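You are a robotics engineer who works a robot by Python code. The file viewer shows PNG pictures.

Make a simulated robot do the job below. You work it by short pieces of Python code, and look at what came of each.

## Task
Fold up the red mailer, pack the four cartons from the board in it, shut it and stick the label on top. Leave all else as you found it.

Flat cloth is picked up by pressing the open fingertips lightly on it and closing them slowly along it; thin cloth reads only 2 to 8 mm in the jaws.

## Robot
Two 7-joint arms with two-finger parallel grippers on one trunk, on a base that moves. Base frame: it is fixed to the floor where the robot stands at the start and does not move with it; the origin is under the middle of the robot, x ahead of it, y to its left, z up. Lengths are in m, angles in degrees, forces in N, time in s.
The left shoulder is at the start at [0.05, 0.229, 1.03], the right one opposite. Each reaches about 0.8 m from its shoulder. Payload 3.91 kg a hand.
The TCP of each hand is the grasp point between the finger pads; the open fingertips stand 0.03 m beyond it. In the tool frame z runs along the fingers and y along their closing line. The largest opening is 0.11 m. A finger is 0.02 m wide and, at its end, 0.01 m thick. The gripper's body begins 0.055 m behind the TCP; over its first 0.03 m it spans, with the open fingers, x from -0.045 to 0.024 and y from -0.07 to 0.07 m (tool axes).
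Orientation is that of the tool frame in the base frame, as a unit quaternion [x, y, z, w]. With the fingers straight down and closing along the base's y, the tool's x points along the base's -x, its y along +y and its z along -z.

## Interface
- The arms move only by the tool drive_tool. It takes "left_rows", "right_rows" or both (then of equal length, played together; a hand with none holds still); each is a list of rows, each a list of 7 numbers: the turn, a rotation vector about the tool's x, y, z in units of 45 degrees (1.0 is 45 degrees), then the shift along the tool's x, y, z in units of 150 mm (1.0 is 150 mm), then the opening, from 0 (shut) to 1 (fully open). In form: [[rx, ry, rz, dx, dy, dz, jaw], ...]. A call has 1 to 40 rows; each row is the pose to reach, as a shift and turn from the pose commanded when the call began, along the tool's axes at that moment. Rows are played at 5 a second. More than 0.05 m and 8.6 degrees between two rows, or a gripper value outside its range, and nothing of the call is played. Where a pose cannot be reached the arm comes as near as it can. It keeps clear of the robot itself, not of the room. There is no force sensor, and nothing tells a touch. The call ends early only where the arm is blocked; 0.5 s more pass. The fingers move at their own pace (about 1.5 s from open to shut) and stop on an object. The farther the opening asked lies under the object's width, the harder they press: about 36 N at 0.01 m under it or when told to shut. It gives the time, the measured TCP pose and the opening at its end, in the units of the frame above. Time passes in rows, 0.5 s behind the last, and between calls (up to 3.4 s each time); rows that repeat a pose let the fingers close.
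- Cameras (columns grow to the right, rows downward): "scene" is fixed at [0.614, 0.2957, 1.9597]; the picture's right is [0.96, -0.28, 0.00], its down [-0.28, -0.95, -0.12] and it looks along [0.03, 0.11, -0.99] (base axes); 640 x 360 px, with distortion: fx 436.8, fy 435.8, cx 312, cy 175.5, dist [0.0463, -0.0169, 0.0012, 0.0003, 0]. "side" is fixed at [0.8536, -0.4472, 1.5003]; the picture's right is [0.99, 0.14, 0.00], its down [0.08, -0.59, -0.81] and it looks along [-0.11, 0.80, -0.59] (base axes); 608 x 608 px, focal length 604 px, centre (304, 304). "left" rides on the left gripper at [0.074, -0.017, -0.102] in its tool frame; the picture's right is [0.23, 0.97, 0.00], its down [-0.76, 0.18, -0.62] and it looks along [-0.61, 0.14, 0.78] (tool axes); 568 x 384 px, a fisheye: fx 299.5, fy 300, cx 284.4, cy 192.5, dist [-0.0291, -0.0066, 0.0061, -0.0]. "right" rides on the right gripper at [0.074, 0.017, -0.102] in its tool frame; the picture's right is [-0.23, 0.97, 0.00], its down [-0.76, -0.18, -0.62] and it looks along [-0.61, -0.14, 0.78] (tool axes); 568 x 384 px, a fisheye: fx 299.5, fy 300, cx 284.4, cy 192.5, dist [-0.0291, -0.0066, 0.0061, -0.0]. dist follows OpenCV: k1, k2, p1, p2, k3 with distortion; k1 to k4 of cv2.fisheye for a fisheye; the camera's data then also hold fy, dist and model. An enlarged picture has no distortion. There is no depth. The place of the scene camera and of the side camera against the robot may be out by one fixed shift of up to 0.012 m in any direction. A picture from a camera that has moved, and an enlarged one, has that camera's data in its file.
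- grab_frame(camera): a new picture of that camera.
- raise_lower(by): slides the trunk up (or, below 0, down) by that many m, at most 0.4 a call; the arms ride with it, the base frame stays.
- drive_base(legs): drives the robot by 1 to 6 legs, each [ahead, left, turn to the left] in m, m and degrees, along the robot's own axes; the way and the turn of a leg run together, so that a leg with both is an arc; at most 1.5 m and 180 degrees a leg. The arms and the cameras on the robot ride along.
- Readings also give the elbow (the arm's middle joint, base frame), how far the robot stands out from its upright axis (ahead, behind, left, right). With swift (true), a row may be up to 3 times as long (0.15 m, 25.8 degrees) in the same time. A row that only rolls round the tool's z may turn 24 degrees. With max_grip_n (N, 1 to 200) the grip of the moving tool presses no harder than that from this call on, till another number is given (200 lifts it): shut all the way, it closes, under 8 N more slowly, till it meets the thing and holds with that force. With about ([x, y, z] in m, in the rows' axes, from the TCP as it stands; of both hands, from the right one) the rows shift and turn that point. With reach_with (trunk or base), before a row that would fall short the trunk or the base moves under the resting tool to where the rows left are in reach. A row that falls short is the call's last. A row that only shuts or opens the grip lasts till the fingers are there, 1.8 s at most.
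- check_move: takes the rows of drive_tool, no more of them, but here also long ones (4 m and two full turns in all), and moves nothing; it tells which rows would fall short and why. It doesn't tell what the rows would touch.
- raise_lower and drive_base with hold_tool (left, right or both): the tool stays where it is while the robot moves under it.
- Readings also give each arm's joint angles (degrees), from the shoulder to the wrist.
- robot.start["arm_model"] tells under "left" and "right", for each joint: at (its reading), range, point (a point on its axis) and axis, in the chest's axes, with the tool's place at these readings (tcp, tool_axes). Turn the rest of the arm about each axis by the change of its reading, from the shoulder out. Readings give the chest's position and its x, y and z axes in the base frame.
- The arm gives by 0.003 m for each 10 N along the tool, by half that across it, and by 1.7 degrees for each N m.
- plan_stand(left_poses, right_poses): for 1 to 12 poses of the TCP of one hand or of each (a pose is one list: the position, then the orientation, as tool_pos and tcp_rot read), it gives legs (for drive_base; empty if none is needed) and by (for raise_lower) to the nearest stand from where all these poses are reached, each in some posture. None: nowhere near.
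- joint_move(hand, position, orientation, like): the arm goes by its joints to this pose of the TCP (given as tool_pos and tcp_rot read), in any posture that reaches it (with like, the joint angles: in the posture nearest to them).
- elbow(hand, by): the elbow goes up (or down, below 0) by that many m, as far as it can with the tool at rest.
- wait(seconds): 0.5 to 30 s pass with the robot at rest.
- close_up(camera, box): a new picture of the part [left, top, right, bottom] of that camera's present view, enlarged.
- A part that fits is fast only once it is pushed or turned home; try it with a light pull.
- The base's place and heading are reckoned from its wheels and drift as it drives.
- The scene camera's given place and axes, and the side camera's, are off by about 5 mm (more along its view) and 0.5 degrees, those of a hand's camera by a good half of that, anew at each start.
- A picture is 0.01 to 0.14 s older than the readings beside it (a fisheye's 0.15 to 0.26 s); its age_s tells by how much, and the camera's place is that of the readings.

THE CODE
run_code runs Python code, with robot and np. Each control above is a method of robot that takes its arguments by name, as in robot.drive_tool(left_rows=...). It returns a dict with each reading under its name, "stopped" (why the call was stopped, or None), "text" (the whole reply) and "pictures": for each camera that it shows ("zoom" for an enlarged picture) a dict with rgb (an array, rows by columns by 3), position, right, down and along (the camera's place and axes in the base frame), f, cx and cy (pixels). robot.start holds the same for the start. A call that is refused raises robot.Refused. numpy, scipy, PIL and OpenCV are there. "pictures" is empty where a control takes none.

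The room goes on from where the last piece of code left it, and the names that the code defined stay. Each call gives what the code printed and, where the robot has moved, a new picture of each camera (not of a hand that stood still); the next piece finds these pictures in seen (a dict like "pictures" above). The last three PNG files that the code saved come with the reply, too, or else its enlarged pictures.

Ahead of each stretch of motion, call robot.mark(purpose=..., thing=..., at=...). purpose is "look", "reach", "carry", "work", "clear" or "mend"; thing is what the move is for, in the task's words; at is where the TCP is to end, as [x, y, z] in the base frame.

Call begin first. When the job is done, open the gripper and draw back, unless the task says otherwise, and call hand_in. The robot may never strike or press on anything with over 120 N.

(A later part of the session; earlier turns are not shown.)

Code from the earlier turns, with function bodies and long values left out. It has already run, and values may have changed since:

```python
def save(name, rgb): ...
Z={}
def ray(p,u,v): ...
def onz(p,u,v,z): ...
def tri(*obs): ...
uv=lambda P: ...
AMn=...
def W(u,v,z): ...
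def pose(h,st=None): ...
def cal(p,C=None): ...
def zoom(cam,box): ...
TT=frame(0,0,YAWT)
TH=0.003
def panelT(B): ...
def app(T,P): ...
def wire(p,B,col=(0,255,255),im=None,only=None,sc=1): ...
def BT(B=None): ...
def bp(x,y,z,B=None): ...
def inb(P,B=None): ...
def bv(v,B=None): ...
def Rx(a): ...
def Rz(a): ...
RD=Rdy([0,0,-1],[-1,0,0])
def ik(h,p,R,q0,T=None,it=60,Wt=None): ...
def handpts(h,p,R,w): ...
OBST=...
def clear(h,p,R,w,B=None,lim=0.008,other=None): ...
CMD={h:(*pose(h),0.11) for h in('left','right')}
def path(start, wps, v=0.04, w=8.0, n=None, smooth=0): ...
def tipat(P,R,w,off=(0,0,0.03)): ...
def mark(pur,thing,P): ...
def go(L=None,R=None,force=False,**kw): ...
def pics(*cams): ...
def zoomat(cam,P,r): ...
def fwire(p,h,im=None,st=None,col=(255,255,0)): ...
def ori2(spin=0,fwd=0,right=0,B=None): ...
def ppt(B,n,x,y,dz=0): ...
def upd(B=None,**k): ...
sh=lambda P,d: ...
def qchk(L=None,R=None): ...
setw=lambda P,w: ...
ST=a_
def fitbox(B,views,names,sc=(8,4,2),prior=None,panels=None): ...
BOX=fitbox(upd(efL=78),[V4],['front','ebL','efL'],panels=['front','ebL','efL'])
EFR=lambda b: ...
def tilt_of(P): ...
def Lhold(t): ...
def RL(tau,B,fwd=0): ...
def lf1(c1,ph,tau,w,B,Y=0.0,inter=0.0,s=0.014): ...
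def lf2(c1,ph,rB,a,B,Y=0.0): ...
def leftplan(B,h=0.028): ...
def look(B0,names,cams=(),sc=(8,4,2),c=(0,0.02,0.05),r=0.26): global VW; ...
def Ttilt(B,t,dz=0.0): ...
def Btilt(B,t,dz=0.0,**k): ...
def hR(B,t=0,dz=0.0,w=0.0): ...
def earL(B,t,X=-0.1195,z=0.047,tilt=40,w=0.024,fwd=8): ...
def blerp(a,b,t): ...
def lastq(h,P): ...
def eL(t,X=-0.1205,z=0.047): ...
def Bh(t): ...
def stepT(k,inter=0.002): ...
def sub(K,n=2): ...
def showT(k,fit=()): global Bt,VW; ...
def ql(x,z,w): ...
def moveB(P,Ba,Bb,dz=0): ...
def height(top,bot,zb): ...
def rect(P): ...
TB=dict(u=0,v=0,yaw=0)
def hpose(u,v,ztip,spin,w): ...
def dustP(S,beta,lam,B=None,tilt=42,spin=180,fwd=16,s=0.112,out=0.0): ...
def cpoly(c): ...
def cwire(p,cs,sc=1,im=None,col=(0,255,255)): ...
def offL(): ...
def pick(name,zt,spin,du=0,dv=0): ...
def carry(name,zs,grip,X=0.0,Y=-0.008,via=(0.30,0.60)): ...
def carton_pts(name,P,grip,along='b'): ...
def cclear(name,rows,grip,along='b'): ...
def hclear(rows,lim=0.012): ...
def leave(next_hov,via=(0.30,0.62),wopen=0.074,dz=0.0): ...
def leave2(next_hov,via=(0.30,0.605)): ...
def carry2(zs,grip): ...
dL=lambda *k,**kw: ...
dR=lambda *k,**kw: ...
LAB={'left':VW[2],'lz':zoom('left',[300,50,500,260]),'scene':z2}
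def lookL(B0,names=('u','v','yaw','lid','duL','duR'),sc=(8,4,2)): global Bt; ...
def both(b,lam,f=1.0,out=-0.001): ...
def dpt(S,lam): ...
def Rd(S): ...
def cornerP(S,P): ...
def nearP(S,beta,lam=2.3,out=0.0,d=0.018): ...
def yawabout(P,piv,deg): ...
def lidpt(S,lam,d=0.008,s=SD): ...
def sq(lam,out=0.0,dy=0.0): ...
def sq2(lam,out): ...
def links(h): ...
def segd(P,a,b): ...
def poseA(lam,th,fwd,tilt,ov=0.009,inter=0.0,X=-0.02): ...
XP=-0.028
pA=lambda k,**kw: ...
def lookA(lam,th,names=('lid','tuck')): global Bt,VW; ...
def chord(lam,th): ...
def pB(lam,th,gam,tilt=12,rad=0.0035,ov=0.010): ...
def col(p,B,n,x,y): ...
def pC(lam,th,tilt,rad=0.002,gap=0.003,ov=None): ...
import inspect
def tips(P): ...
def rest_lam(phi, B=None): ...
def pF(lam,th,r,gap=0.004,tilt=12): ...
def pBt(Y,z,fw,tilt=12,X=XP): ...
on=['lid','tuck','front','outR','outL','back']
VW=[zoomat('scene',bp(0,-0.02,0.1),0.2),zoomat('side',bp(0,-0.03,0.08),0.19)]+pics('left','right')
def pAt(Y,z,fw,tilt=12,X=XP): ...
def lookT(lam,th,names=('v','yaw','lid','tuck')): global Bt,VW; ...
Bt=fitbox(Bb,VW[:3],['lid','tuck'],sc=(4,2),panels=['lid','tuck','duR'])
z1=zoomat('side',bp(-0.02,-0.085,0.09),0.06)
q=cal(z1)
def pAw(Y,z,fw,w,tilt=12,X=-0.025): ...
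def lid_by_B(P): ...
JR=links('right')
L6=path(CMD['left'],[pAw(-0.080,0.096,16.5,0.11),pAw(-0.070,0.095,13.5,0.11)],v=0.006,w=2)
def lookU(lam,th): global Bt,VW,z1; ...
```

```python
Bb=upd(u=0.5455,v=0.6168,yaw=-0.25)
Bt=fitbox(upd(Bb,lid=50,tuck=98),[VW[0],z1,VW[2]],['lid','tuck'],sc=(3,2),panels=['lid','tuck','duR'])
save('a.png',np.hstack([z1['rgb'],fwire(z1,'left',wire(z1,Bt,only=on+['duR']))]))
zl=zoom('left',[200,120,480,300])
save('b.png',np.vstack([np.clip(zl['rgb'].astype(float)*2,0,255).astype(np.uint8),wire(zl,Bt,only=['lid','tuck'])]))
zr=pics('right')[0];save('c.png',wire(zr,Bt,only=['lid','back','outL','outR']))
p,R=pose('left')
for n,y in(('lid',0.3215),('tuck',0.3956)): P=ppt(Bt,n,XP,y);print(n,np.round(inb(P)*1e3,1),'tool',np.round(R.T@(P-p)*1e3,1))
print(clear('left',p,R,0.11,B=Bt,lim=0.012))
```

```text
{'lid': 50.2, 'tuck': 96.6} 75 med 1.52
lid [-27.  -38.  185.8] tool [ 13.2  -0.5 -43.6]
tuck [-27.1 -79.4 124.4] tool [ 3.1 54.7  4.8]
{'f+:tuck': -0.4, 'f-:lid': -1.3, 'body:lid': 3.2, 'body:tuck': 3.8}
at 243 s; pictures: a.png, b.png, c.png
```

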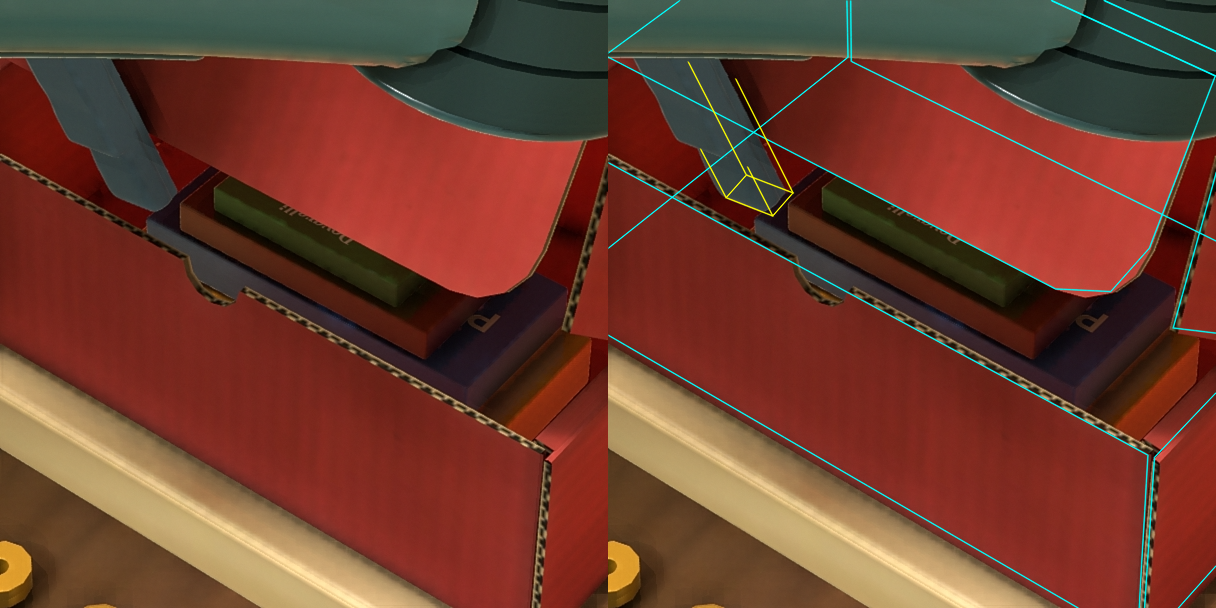

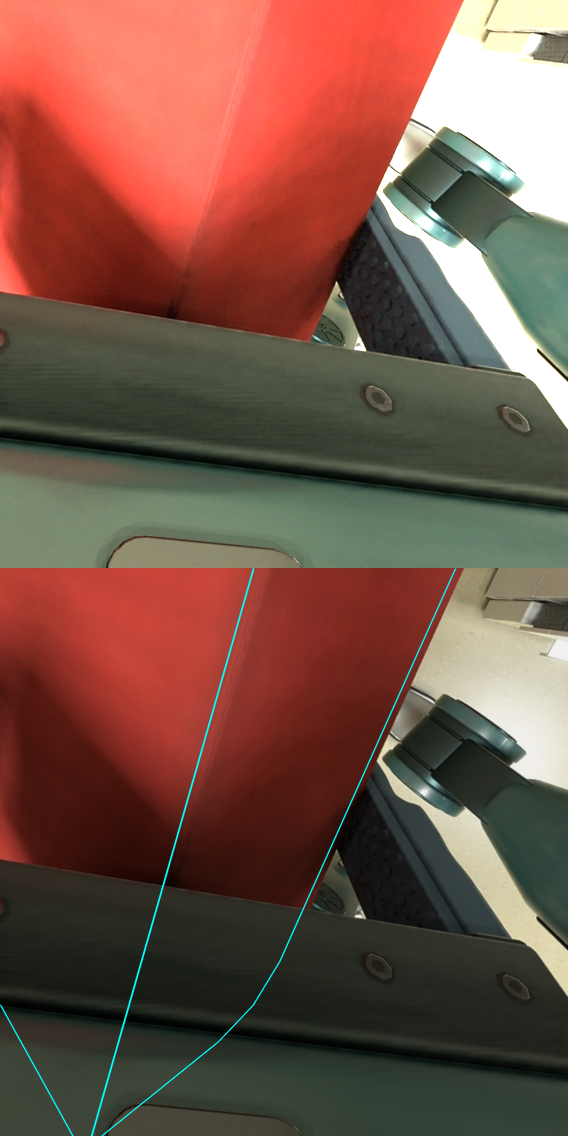

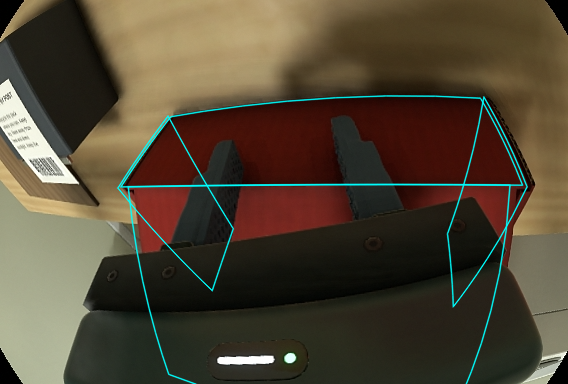

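```python
BOX.update(u=0.5452,v=0.6168,yaw=-0.25,lid=50.2,tuck=96.6)
A=[(-0.065,0.087,17.5,0.11),(-0.0655,0.087,16,0.105),(-0.067,0.088,14,0.099),(-0.070,0.090,10,0.095),(-0.072,0.091,7,0.092)]
for a in A:
    P=pAw(*a);lam=lid_by_B(P);HP=handpts('left',*P)
    print(a,tips(P),lam,clear('left',*P,B=upd(lid=lam,tuck=104),lim=0.012,other=CMD['right']),round(segd(HP['cam'],JR[3],JR[5])*1e3))
```

```text
(-0.065, 0.087, 17.5, 0.11) [array([-25., -65.,  87.]), array([-25. ,  39.9, 120.1])] 52.0 {'f+:front': 6.4, 'f+:tuck': 0.2, 'f-:lid': 0.0, 'body:lid': -1.2, 'body:tuck': -0.5, 'hands': 31.9} 65
(-0.0655, 0.087, 16, 0.105) [array([-25. , -65.5,  87. ]), array([-25. ,  35.4, 115.9])] 58.25 {'f+:front': 5.9, 'f+:tuck': -1.4, 'f-:lid': 0.1, 'body:lid': 3.5, 'body:tuck': 3.5, 'hands': 35.3} 65
(-0.067, 0.088, 14, 0.099) [array([-25., -67.,  88.]), array([-25. ,  29.1, 112. ])] 64.75 {'f+:front': 4.7, 'f+:tuck': -1.5, 'f-:lid': 0.0, 'hands': 39.8} 65
(-0.07, 0.09, 10, 0.095) [array([-25., -70.,  90.]), array([-25. ,  23.6, 106.5])] 71.5 {'f+:front': 4.1, 'f+:lid': 9.4, 'f+:tuck': -1.5, 'f-:lid': 0.0} 63
(-0.072, 0.091, 7, 0.092) [array([-25., -72.,  91.]), array([-25. ,  19.3, 102.2])] 76.5 {'f+:front': 5.4, 'f+:lid': 3.6, 'f+:tuck': -1.5, 'f-:lid': 0.2} 62
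at 243 s; pictures: none, as the robot has not moved
```

```python
L7=path(CMD['left'],[pAw(*a) for a in A[:3]],v=0.004,w=1.5)
print(len(L7),qchk(L7))
mark('work',"mailer's lid",L7[-1]);go(L=L7)
def lookU(lam,th):
    global VW,Bt,z1
    VW=[zoomat('scene',bp(0,0,0.12),0.18),zoomat('side',bp(0.02,-0.03,0.1),0.17)]+pics('left','right')
    Bb=fitbox(upd(lid=lam,tuck=th),VW[:2],['u','v','yaw'],sc=(4,2),panels=['front','outR','outL','base'])
    z1=zoomat('side',bp(0.035,-0.08,0.09),0.09)
    Bt=fitbox(Bb,[VW[0],z1,VW[2]],['lid','tuck'],sc=(6,3,2),panels=['lid','tuck','duR'])
    save('a.png',np.hstack([z1['rgb'],fwire(z1,'left',wire(z1,Bt,only=on+['duR']))]))
    save('b.png',np.vstack([VW[0]['rgb'],wire(VW[0],Bt,only=on)]));save('c.png',fwire(VW[2],'left',wire(VW[2],Bt,only=on)))
    print('tips',tips((*pose('left'),ST['left_gripper_width'])),'flap edge',np.round(inb(ppt(Bt,'tuck',XP,0.3956))*1e3,1))
lookU(59,106)
```

```text
6 (True, '')
left joints allow a turn about the tool's z of: [200.0, -180.0]
left box [-30.9 -25.3 134.2] off [0.4 0.8 5.8] 2.2deg w 0.101 elbow [0.191 0.637 1.149] [81.2, -2.8, -97.5, 92.7, -118.8, 79.1, 23.9]
right box [ 2.  96.7 90.9] off [-0.3  3.4 -0.1] 0.8deg w 0.0494 elbow [0.7   0.468 1.128] [75.5, 24.3, -88.6, 64.5, -83.6, 83.5, 21.6]
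t 244.3 chest [0.3626, 0.0814, 1.1992] stopped None
{'u': 0.5462, 'v': 0.6147, 'yaw': -0.2} 109 med 0.93
{'lid': 57.0, 'tuck': 102.1} 85 med 1.44
tips [array([-24.7, -65.5,  91.9]), array([-24.9,  31.5, 120.1])] flap edge [-27.  -79.3 101.9]
at 244 s; pictures: scene, left, side, a.png, b.png, c.png
```

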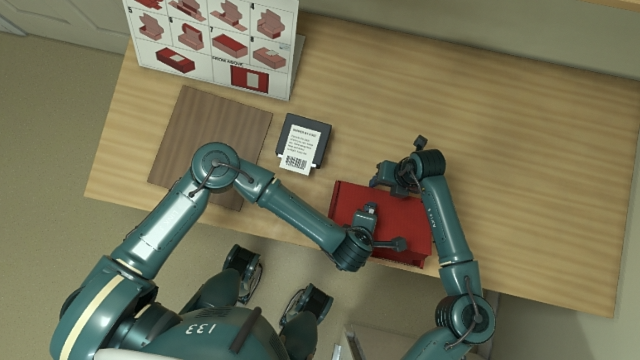

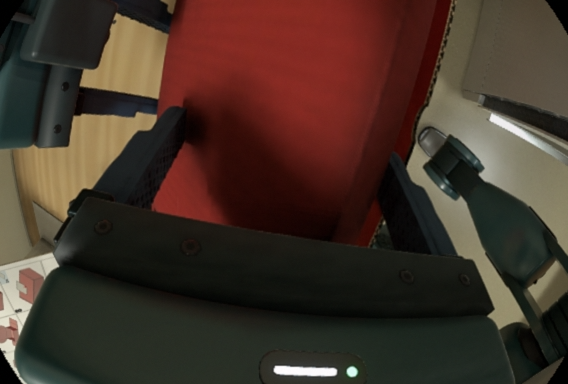

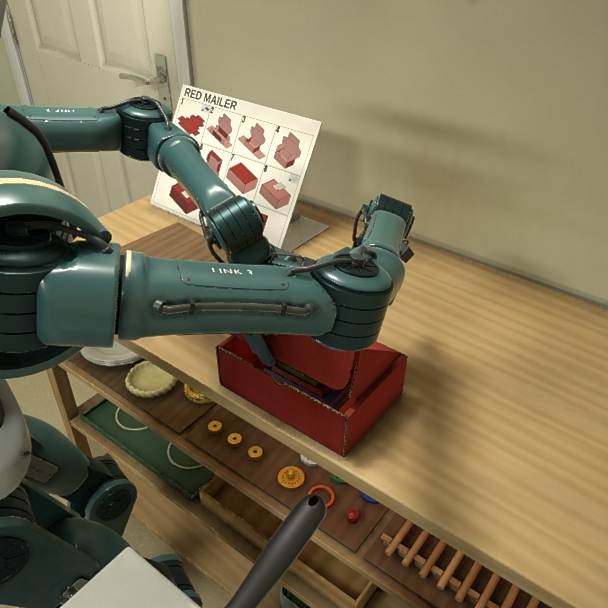

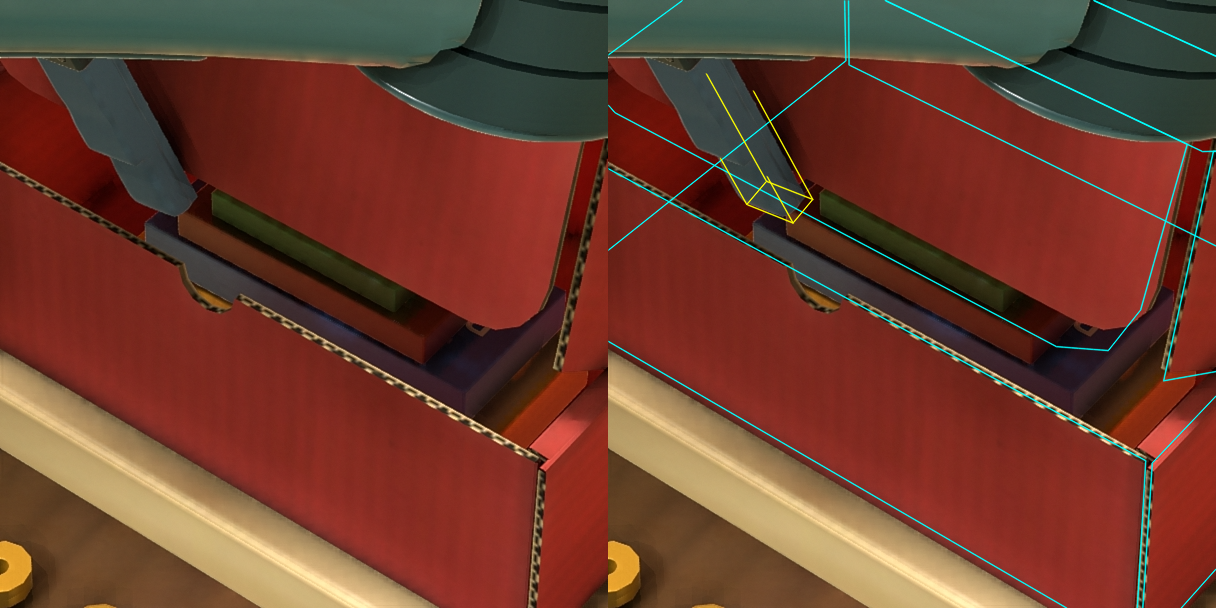

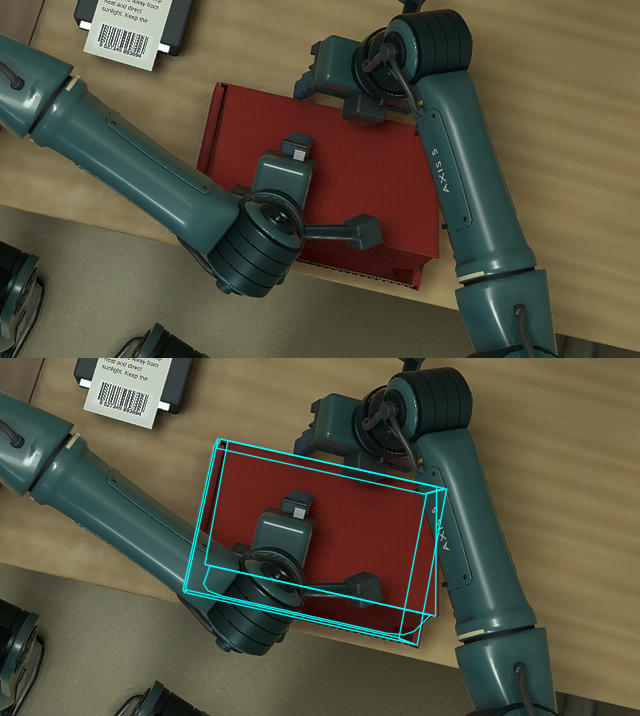

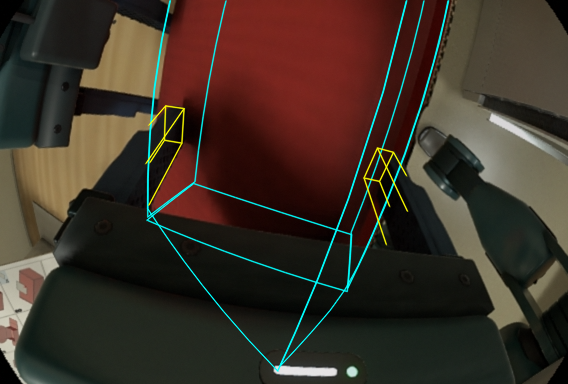

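```python
L8=path(CMD['left'],[pAw(-0.0715,0.0895,11.5,0.099),pAw(-0.074,0.091,8.5,0.099),pAw(-0.0755,0.092,5.5,0.099)],v=0.004,w=1.6)
print(len(L8),qchk(L8),[lid_by_B(P) for P in L8])
mark('work',"mailer's lid",L8[-1]);go(L=L8)
lookU(72,102)
```

```text
6 (True, '') [np.float64(67.0), np.float64(69.0), np.float64(70.75), np.float64(72.5), np.float64(74.25), np.float64(76.25)]
left joints allow a turn about the tool's z of: [190.0, -190.0]
left box [-31.7 -28.3 129.5] off [-0.5  0.7  3.5] 0.8deg w 0.1002 elbow [0.183 0.638 1.135] [78.6, -0.9, -94.0, 89.7, -111.1, 76.6, 17.8]
right box [ 2.3 93.7 90.5] off [-0.   0.4 -0.5] 0.6deg w 0.0494 elbow [0.698 0.468 1.126] [75.4, 24.2, -88.7, 64.5, -83.5, 83.8, 21.3]
t 246.0 chest [0.3624, 0.0811, 1.1993] stopped None
{'u': 0.5463, 'v': 0.6138, 'yaw': -0.2} 123 med 0.93
{'lid': 71.8, 'tuck': 99.7} 46 med 2.4
tips [array([-25.7, -74.9,  94.9]), array([-25.4,  24.7, 105.8])] flap edge [-26.8 -82.9  61.1]
at 246 s; pictures: scene, left, side, a.png, b.png, c.png
```

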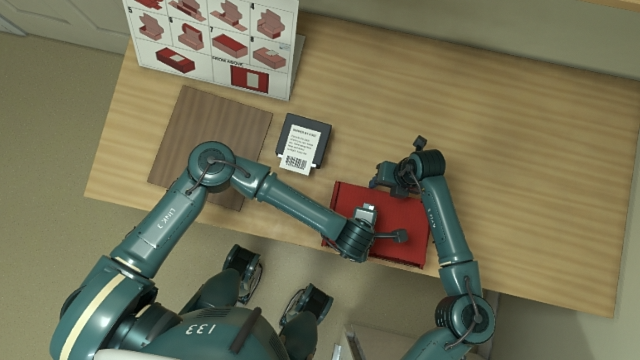

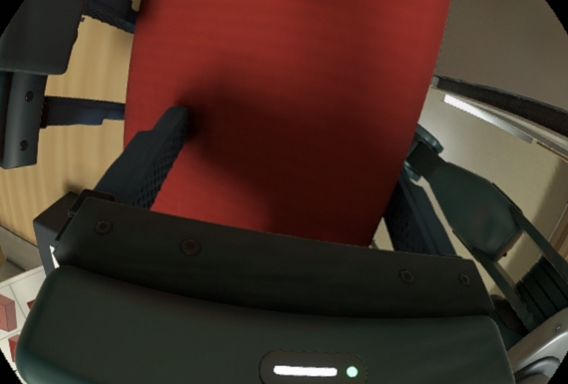

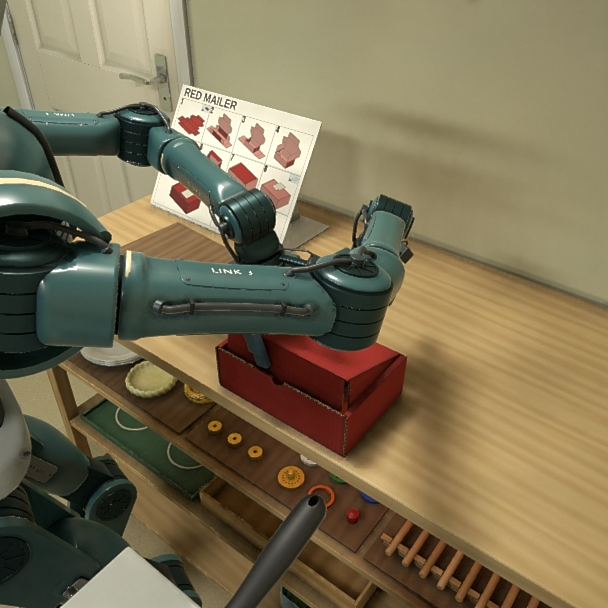

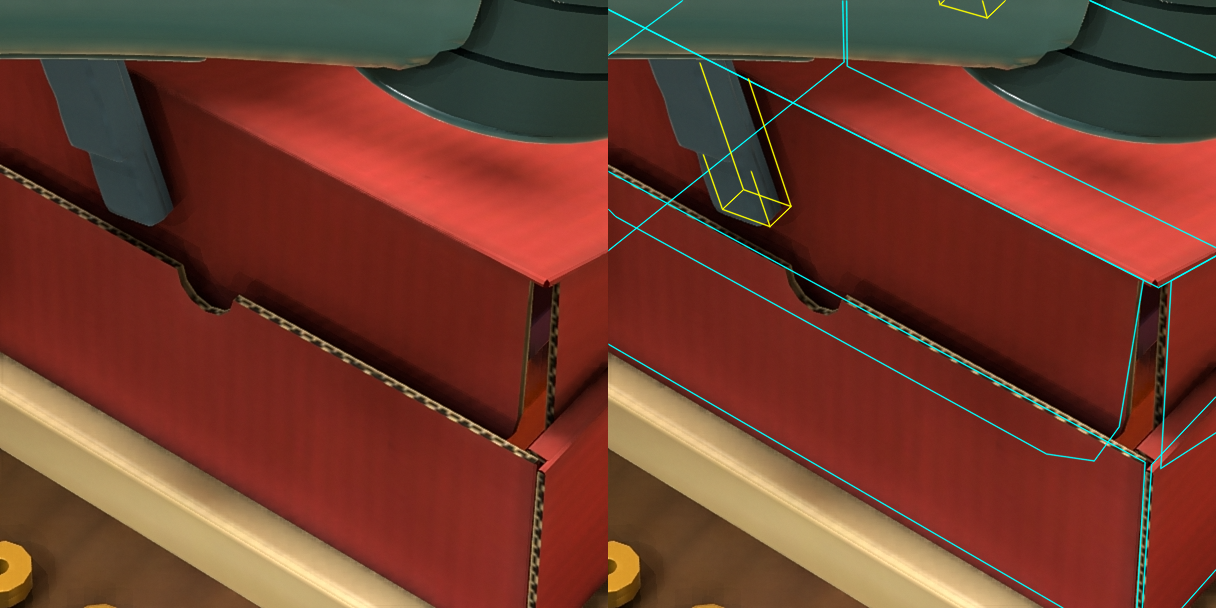

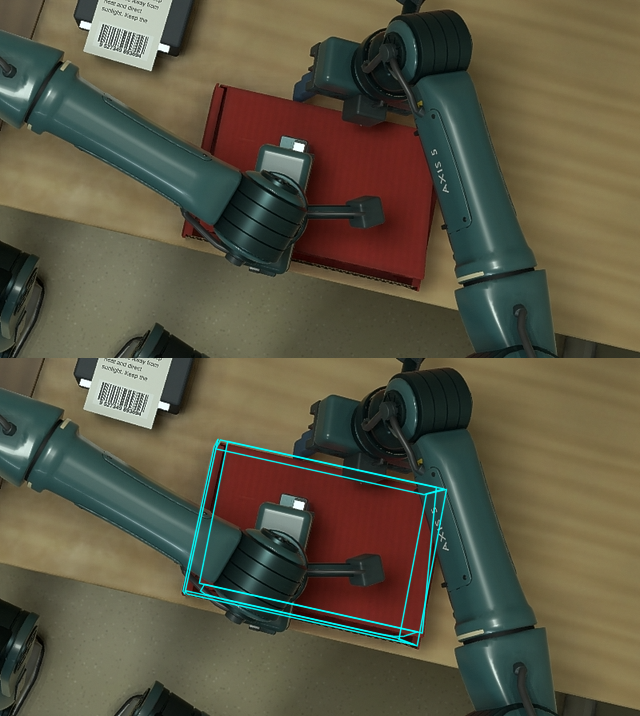

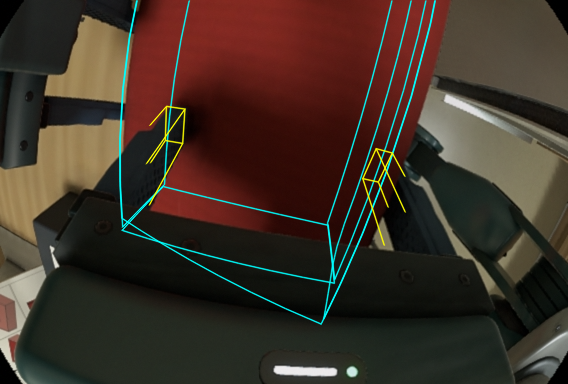

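```python
BOX.update(u=0.5455,v=0.6138,yaw=-0.2,lid=72,tuck=100)
def pBw(Y,z,fw,w,tilt=12,X=-0.025): return tipat(bp(X,Y,z),ori2(90,fw,tilt),w,(0,-w/2,0.03))
print(tips(CMD['left']))
wp=[pBw(-0.005,0.1105,6,0.099),pBw(-0.040,0.112,6,0.099),pBw(-0.058,0.098,6,0.099),pBw(-0.060,0.0815,6,0.099)]
L9=path(CMD['left'],wp,v=0.011,w=3,smooth=1)
for P in L9: print(tips(P),lid_by_B(P),clear('left',*P,B=upd(lid=min(lid_by_B(P) or 91,91),tuck=92),lim=0.006))
print(qchk(L9))
mark('work',"mailer's lid",L9[-1]);go(L=L9)
lookU(90,90)
```

```text
[array([-25.4, -72.5,  92. ]), array([-25.3,  26.1, 101.5])]
[array([-25.3, -82.5,  94.6]), array([-25.2,  16. , 104.4])] 75.25 {'f+:tuck': 2.2, 'f-:lid': 0.0}
[array([-25.1, -92.6,  97.3]), array([-25.1,   5.9, 107.3])] 75.25 {'f-:lid': 0.1}
[array([ -25.1, -102.8,   99.2]), array([-25. ,  -4.4, 109.4])] 75.75 {'f-:lid': 0.1}
[array([ -25. , -113.2,  100.6]), array([-25. , -14.7, 110.9])] 76.5 {'f-:lid': 0.2}
[array([ -25. , -123.7,  101. ]), array([-25. , -25.3, 111.4])] 77.5 {'f-:lid': 0.0}
[array([ -25. , -134.1,  100.2]), array([-25. , -35.6, 110.6])] 79.0 {'f-:lid': 0.0}
[array([ -25. , -144.1,   97.3]), array([-25. , -45.6, 107.6])] 81.25 {'f-:lid': 0.2}
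[array([ -25. , -152.3,   90.7]), array([-25. , -53.8, 101. ])] 84.5 {'f-:lid': 0.1}
[array([ -25. , -157.2,   81.6]), array([-25. , -58.7,  91.9])] 88.5 {'f-:lid': 0.4}
[array([ -25. , -158.5,   71.2]), array([-25. , -60. ,  81.5])] None {'f-:lid': -1.4}
(True, '')
left joints allow a turn about the tool's z of: [210.0, -170.0]
left box [ -31.2 -112.2  107.1] off [-0.   0.1  1.6] 0.4deg w 0.0999 elbow [0.21  0.623 1.121] [75.5, -6.6, -98.4, 97.4, -117.0, 78.6, 32.4]
right box [ 2.2 96.2 90.1] off [ 0.1 -0.1 -0.9] 0.4deg w 0.0494 elbow [0.698 0.468 1.126] [75.4, 24.2, -88.7, 64.5, -83.5, 83.9, 21.1]
t 248.5 chest [0.3627, 0.0812, 1.1994] stopped None
{'u': 0.5474, 'v': 0.5608, 'yaw': 11.6} 85 med 0.86
{'lid': 93.1, 'tuck': 132.4} 3 med 0.8
tips [array([ -25.1, -158.6,   72.4]), array([-25. , -59.3,  83.5])] flap edge [-20.3 -82.4  23.2]
at 248 s; pictures: scene, left, side, a.png, b.png, c.png
```

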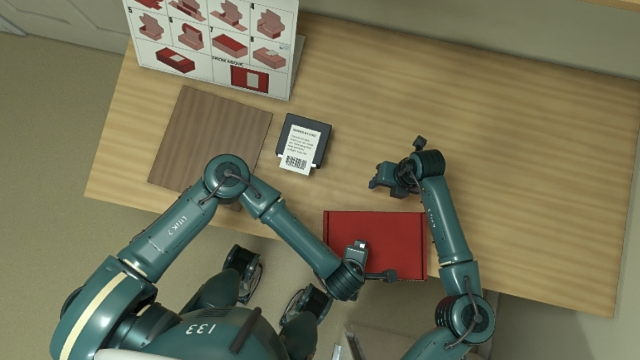

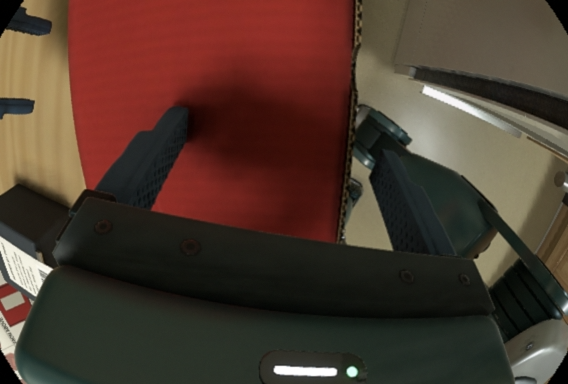

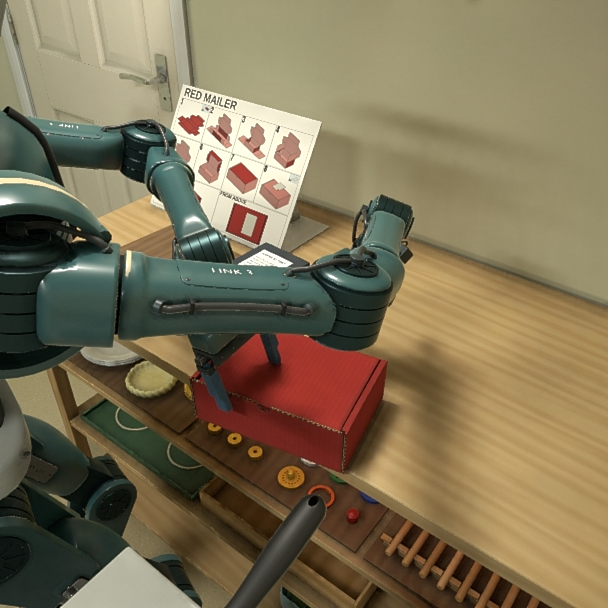

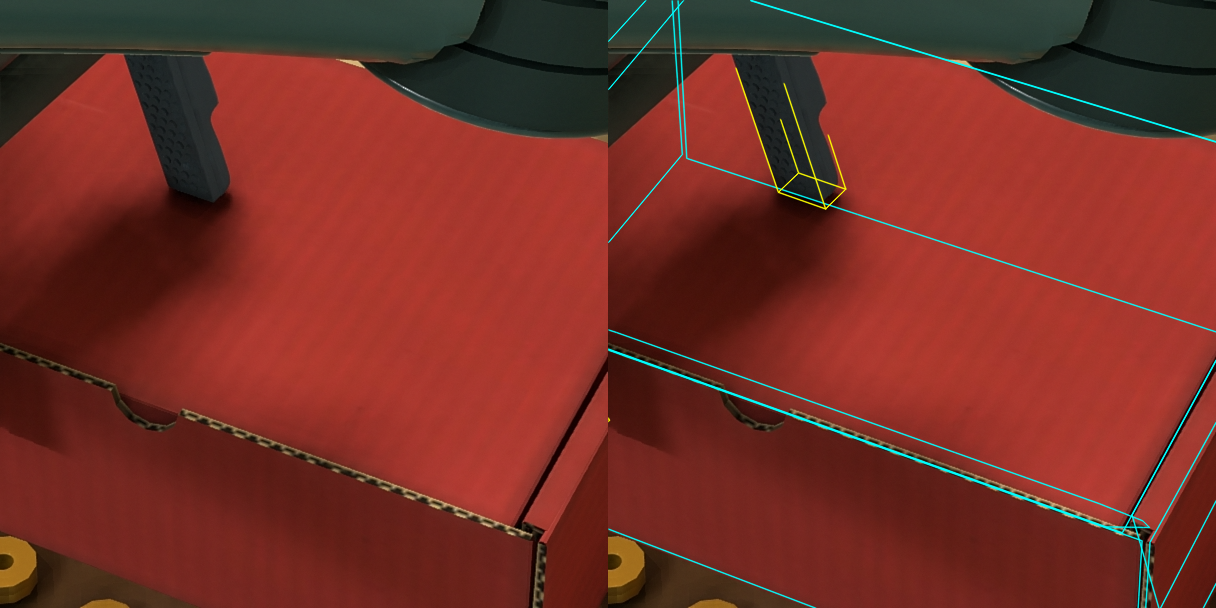

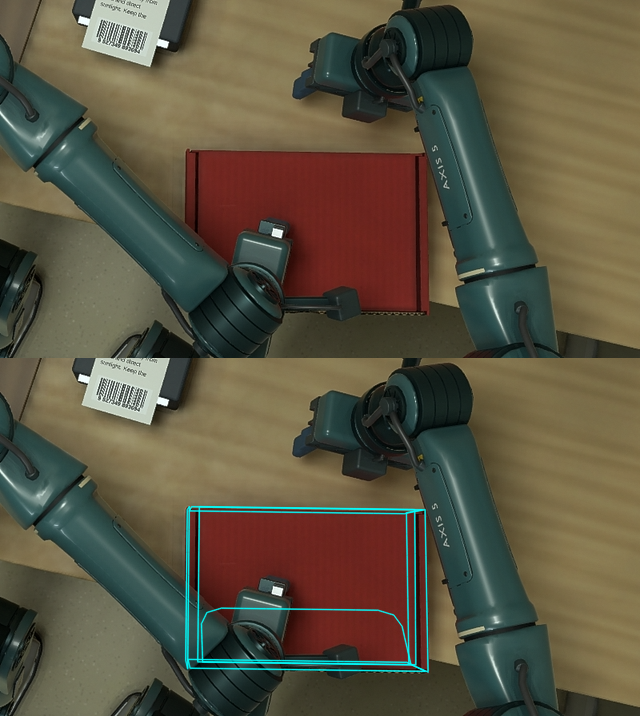

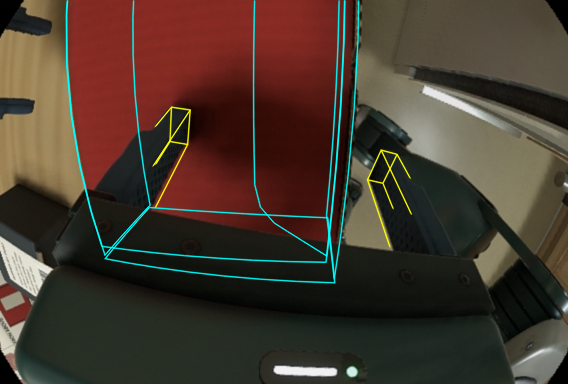

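```python
print(type(LAB), list(LAB.keys()) if isinstance(LAB,dict) else len(LAB), list(Z.keys()))
zs=zoomat('scene',W(0.32,0.755,0.87),0.1);zd=zoomat('side',W(0.32,0.75,0.86),0.09)
zi=zoom('scene',[140,20,305,105])
save('a.png',np.vstack([zs['rgb'],zi['rgb']]))
save('b.png',np.hstack([Z['dp_d']['rgb'],zd['rgb']]))
zr=zoom('right',[0,0,200,260]);save('c.png',np.clip(zr['rgb']*1.6,0,255).astype(np.uint8))
print(OBST)
```

```text
<class 'dict'> ['left', 'lz', 'scene'] ['s1', 's2', 's3', 'd1', 'd2', 'd3', 'st1', 'st2', 'rb', 'lh', 'rh', 'lf', 'lt', 'rb2', 'rb3', 'rb4', 'rb5', 'rb6', 'f1', 'f2', 'f3', 'r1', 'l1', 'dp_s', 'dp_d']
{'table': (-0.21, 1.18, 0.516, 1.15, 0.76, 0.8), 'disp': (0.259, 0.383, 0.727, 0.84, 0.8005, 0.877), 'label': (0.278, 0.36, 0.694, 0.81, 0.874, 0.878), 'stove': (0.575, 1.2, -0.4, 0.225, 0, 0.92), 'pan': (0.735, 0.79, 0.1, 0.362, 0.94, 0.99), 'board': (-0.06, 0.22, 0.572, 0.87, 0.8005, 0.806), 'sheet': (-0.13, 0.29, 0.89, 1.1, 0.8005, 1.12)}
at 248 s; pictures: a.png, b.png, c.png
```

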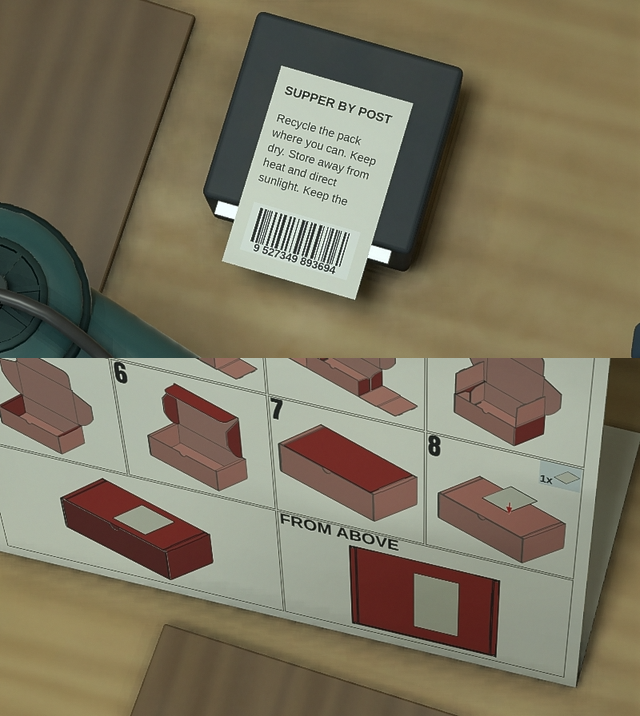

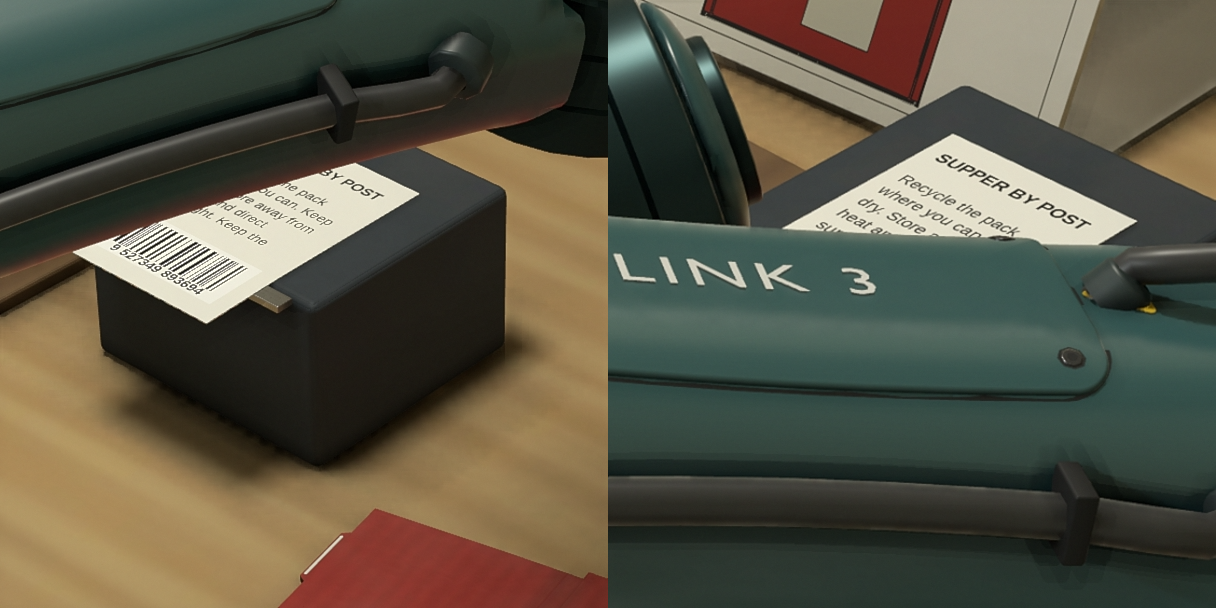

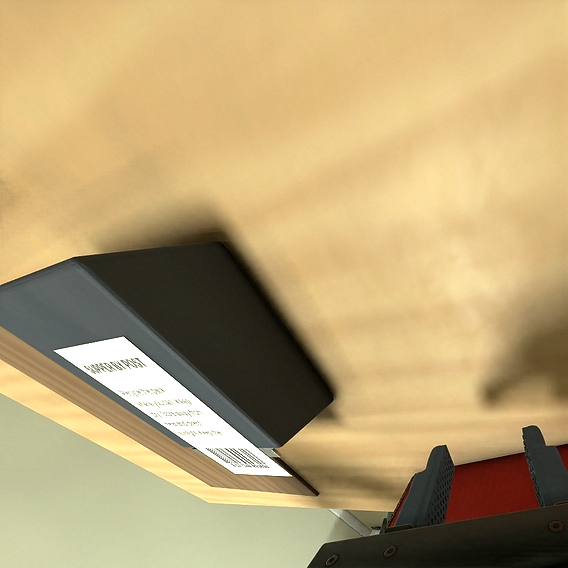

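```python
print(AMn['left']['rng'].tolist(),AMn['right']['rng'].tolist())
print('L',np.round([uv(j) for j in links('left')],3));print('R',np.round([uv(j) for j in links('right')],3))
print('chest',uv(np.array(ST['chest position'])),'heading vs table',np.degrees(np.arctan2(*(TT[:3,:3].T@np.array(ST['chest axes'][0]))[1::-1])))
def flat(yawR,pitch,spin=90,B=TB): return BT(B)[:3,:3]@Rz(-yawR)@Rx(90-pitch)@Rz(spin)@RD
def sols(h,P,T=None,n=40,seed=0):
    rg=np.random.default_rng(seed);lo,hi=AMn[h]['rng'].T;out=[]
    for _ in range(n):
        q,e,ea,Jp=ik(h,P[0],P[1],lo+(hi-lo)*(0.15+0.7*rg.random(7)),T=T,it=80)
        if e<0.001 and ea<0.5: out.append((float(np.minimum(q-lo,hi-q).min()),q,Jp))
    return sorted(out,key=lambda a:-a[0])
for h,sp,yw in(('left',90,0),('left',90,25),('left',-90,25),('right',90,0),('right',-90,0)):
    for nm,pt in(('pick',W(0.316,0.715,0.876)),('put62',W(0.56,0.585,0.905)),('put72',W(0.56,0.685,0.905))):
        P=tipat(pt,flat(yw,12,sp),0.02);S_=sols(h,P,n=16)
        print(h,sp,yw,nm,len(S_),[(round(s[0]),np.round(s[1]).astype(int).tolist(),np.round(uv(s[2][3]),2).tolist()) for s in S_[:2]])
```

```text
[[-66.0, 170.0], [-23.0, 147.0], [-147.0, 147.0], [2.0, 144.0], [-164.0, 164.0], [-115.0, 115.0], [-172.0, 172.0]] [[-66.0, 170.0], [-23.0, 147.0], [-147.0, 147.0], [2.0, 144.0], [-164.0, 164.0], [-115.0, 115.0], [-172.0, 172.0]]
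L [[0.137 0.337 1.199]
 [0.075 0.355 1.199]
 [0.11  0.438 1.176]
 [0.21  0.623 1.12 ]
 [0.301 0.589 1.107]
 [0.474 0.482 1.091]
 [0.485 0.488 1.037]]
R [[0.453 0.246 1.199]
 [0.515 0.228 1.199]
 [0.574 0.296 1.178]
 [0.698 0.468 1.127]
 [0.676 0.562 1.107]
 [0.591 0.744 1.072]
 [0.578 0.735 1.019]]
chest [0.2811 0.2432 1.1994] heading vs table 73.9282264255254
left 90 0 pick 9 [(22, [25, 22, -78, 107, 131, 93, 0], [0.02, 0.51, 0.94]), (14, [-11, -3, -35, 107, -76, -53, 158], [0.09, 0.3, 0.89])]
left 90 0 put62 0 []
left 90 0 put72 0 []
left 90 25 pick 12 [(28, [33, 41, -87, 116, 135, 69, 7], [-0.07, 0.54, 0.99]), (19, [-7, 22, -38, 116, -49, -39, 153], [-0.03, 0.36, 0.91])]
left 90 25 put62 7 [(14, [26, -9, -87, 88, 129, 83, -9], [0.18, 0.47, 0.93]), (8, [57, -15, -114, 88, -16, -101, -163], [0.24, 0.56, 1.03])]
left 90 25 put72 9 [(18, [35, -5, -80, 82, 137, 73, -8], [0.17, 0.51, 0.95]), (11, [64, -8, -112, 82, -13, -87, -161], [0.21, 0.6, 1.06])]
left -90 25 pick 11 [(28, [47, 40, -103, 116, -41, -77, 15], [-0.05, 0.58, 1.03]), (28, [-7, 22, -38, 116, -49, -39, -27], [-0.03, 0.36, 0.91])]
left -90 25 put62 7 [(11, [10, -12, -72, 88, -66, -69, -18], [0.17, 0.39, 0.91]), (7, [59, -16, -116, 88, -14, -102, 19], [0.24, 0.56, 1.04])]
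left -90 25 put72 8 [(18, [54, -5, -101, 82, -24, -83, 9], [0.19, 0.58, 1.01]), (11, [16, -12, -59, 82, -60, -57, -22], [0.18, 0.42, 0.91])]
right 90 0 pick 6 [(31, [49, 8, -103, 96, -33, -79, 9], [0.6, 0.44, 0.99]), (26, [10, 3, -61, 96, -56, -51, -22], [0.53, 0.29, 0.9])]
right 90 0 put62 12 [(13, [47, 63, -108, 131, 126, 65, -159], [0.8, 0.26, 1.09]), (13, [-21, 45, -29, 131, -47, -31, -15], [0.7, 0.11, 0.98])]
right 90 0 put72 11 [(26, [52, 53, -98, 118, -41, -56, 18], [0.79, 0.31, 1.07]), (26, [-2, 34, -31, 118, -25, -30, -36], [0.67, 0.19, 0.94])]
right -90 0 pick 8 [(28, [32, 9, -85, 96, 136, 69, -5], [0.59, 0.38, 0.94]), (19, [5, 0, -56, 96, -58, -45, 153], [0.51, 0.27, 0.89])]
right -90 0 put62 11 [(13, [36, 64, -96, 131, 126, 61, 18], [0.8, 0.24, 1.08]), (10, [35, 64, -95, 131, -54, -61, -162], [0.8, 0.24, 1.07])]
right -90 0 put72 12 [(25, [42, 54, -87, 118, 139, 53, 12], [0.78, 0.29, 1.05]), (19, [67, 50, -116, 118, -39, -63, -153], [0.79, 0.35, 1.11])]
at 248 s; pictures: none, as the robot has not moved
```

```python
print(tips(CMD['left']))
wp=[pBw(-0.052,0.091,12,0.099),pBw(-0.030,0.092,12,0.099),pBw(0.072,0.092,12,0.099)]
L10=path(CMD['left'],wp[:2],v=0.008,w=3,n=4)+path(wp[1],wp[2:],v=0.013)
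Rw=setw(sh(CMD['right'],bv([0.01,0.02,0.085])),0.04)
R10=path(CMD['right'],[Rw],v=0.022)
R10=R10+[R10[-1]]*(len(L10)-len(R10))
JR=links('right')
print(len(L10),qchk(L10,R10))
qr=np.array(ST['right_joint angles'],float)
for P,Q in list(zip(L10,R10))[::2]+[(L10[-1],R10[-1])]:
    qr,e,ea,Jr=ik('right',Q[0],Q[1],qr);HP=handpts('left',*P)
    print(tips(P),clear('left',*P,B=upd(v=0.3),lim=0.01,other=Q),round(segd(HP['cam'],Jr[3],Jr[5])*1e3),round(segd(HP['body'],Jr[3],Jr[5])*1e3))
```

```text
[array([ -25. , -158.5,   71.2]), array([-25. , -60. ,  81.5])]
13 (True, '')
[array([ -25. , -153.9,   70.8]), array([-25. , -56.1,  86. ])] {} 116 159
[array([ -25. , -142. ,   70.7]), array([-25. , -45.2,  91.3])] {} 135 168
[array([ -25. , -126.8,   71.4]), array([-25., -30.,  92.])] {} 142 167
[array([ -25. , -101.3,   71.4]), array([-25. ,  -4.5,  92. ])] {} 137 159
[array([-25. , -75.8,  71.4]), array([-25.,  21.,  92.])] {} 132 151
[array([-25. , -50.3,  71.4]), array([-25. ,  46.5,  92. ])] {} 127 143
[array([-25. , -24.8,  71.4]), array([-25.,  72.,  92.])] {'hands': 27.2} 123 135
[array([-25. , -24.8,  71.4]), array([-25.,  72.,  92.])] {'hands': 27.2} 123 135
at 248 s; pictures: scene, side
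```

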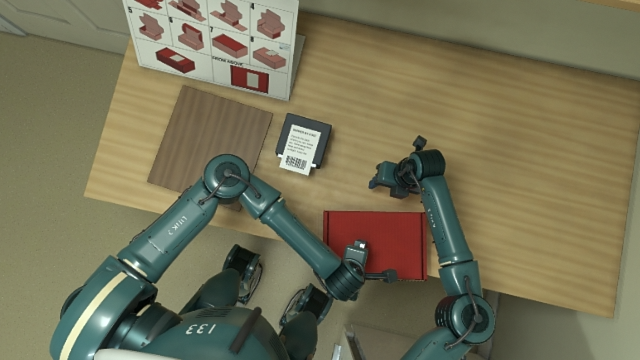

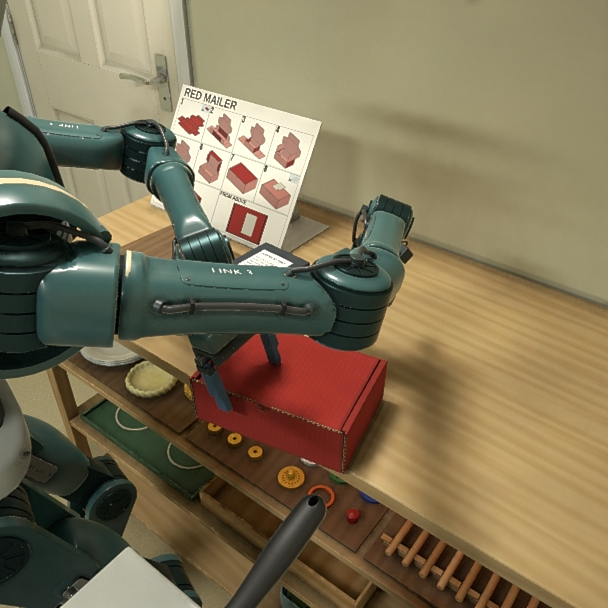

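```python
Rw=setw(sh(CMD['right'],bv([0.04,0.025,0.085])),0.04)
R10=path(CMD['right'],[Rw],v=0.022);R10=R10+[R10[-1]]*(len(L10)-len(R10))
print(clear('left',*L10[-1],B=upd(v=0.3),lim=0.01,other=Rw))
mark('mend',"red mailer (push it back from the table's edge)",L10[-1]);go(L=L10,R=R10)
B0=upd(u=0.555,v=0.68,yaw=0,lid=90,tuck=89)
VW=[zoomat('scene',bp(0,0,0.08,B0),0.2),zoomat('side',bp(0,0,0.06,B0),0.18)]+pics('left','right')
Bt=fitbox(B0,VW[:2],['u','v','yaw'],sc=(12,6,3,2),panels=['front','outR','outL','base','back'])
save('a.png',np.vstack([VW[0]['rgb'],wire(VW[0],Bt,only=on)])); save('b.png',np.hstack([VW[1]['rgb'],wire(VW[1],Bt,only=on)]))
```

```text
{}
left joints allow a turn about the tool's z of: [190.0, -190.0]
right joints allow a turn about the tool's z of: [160.0, -180.0]
left box [-30.1  16.8 110.7] off [ 1.2 -0.6  0.3] 0.3deg w 0.0999 elbow [0.183 0.638 1.139] [79.0, -0.6, -97.4, 84.5, -114.8, 72.9, 14.2]
right box [ 41.6 120.3 174.7] off [-0.5 -1.  -1.3] 0.5deg w 0.0397 elbow [0.7   0.474 1.168] [83.6, 24.3, -85.8, 57.6, -80.0, 93.8, 15.9]
t 251.5 chest [0.363, 0.0812, 1.1993] stopped None
{'u': 0.5703, 'v': 0.669, 'yaw': -6.4} 106 med 0.96
at 252 s; pictures: scene, right, left, side, a.png, b.png
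```

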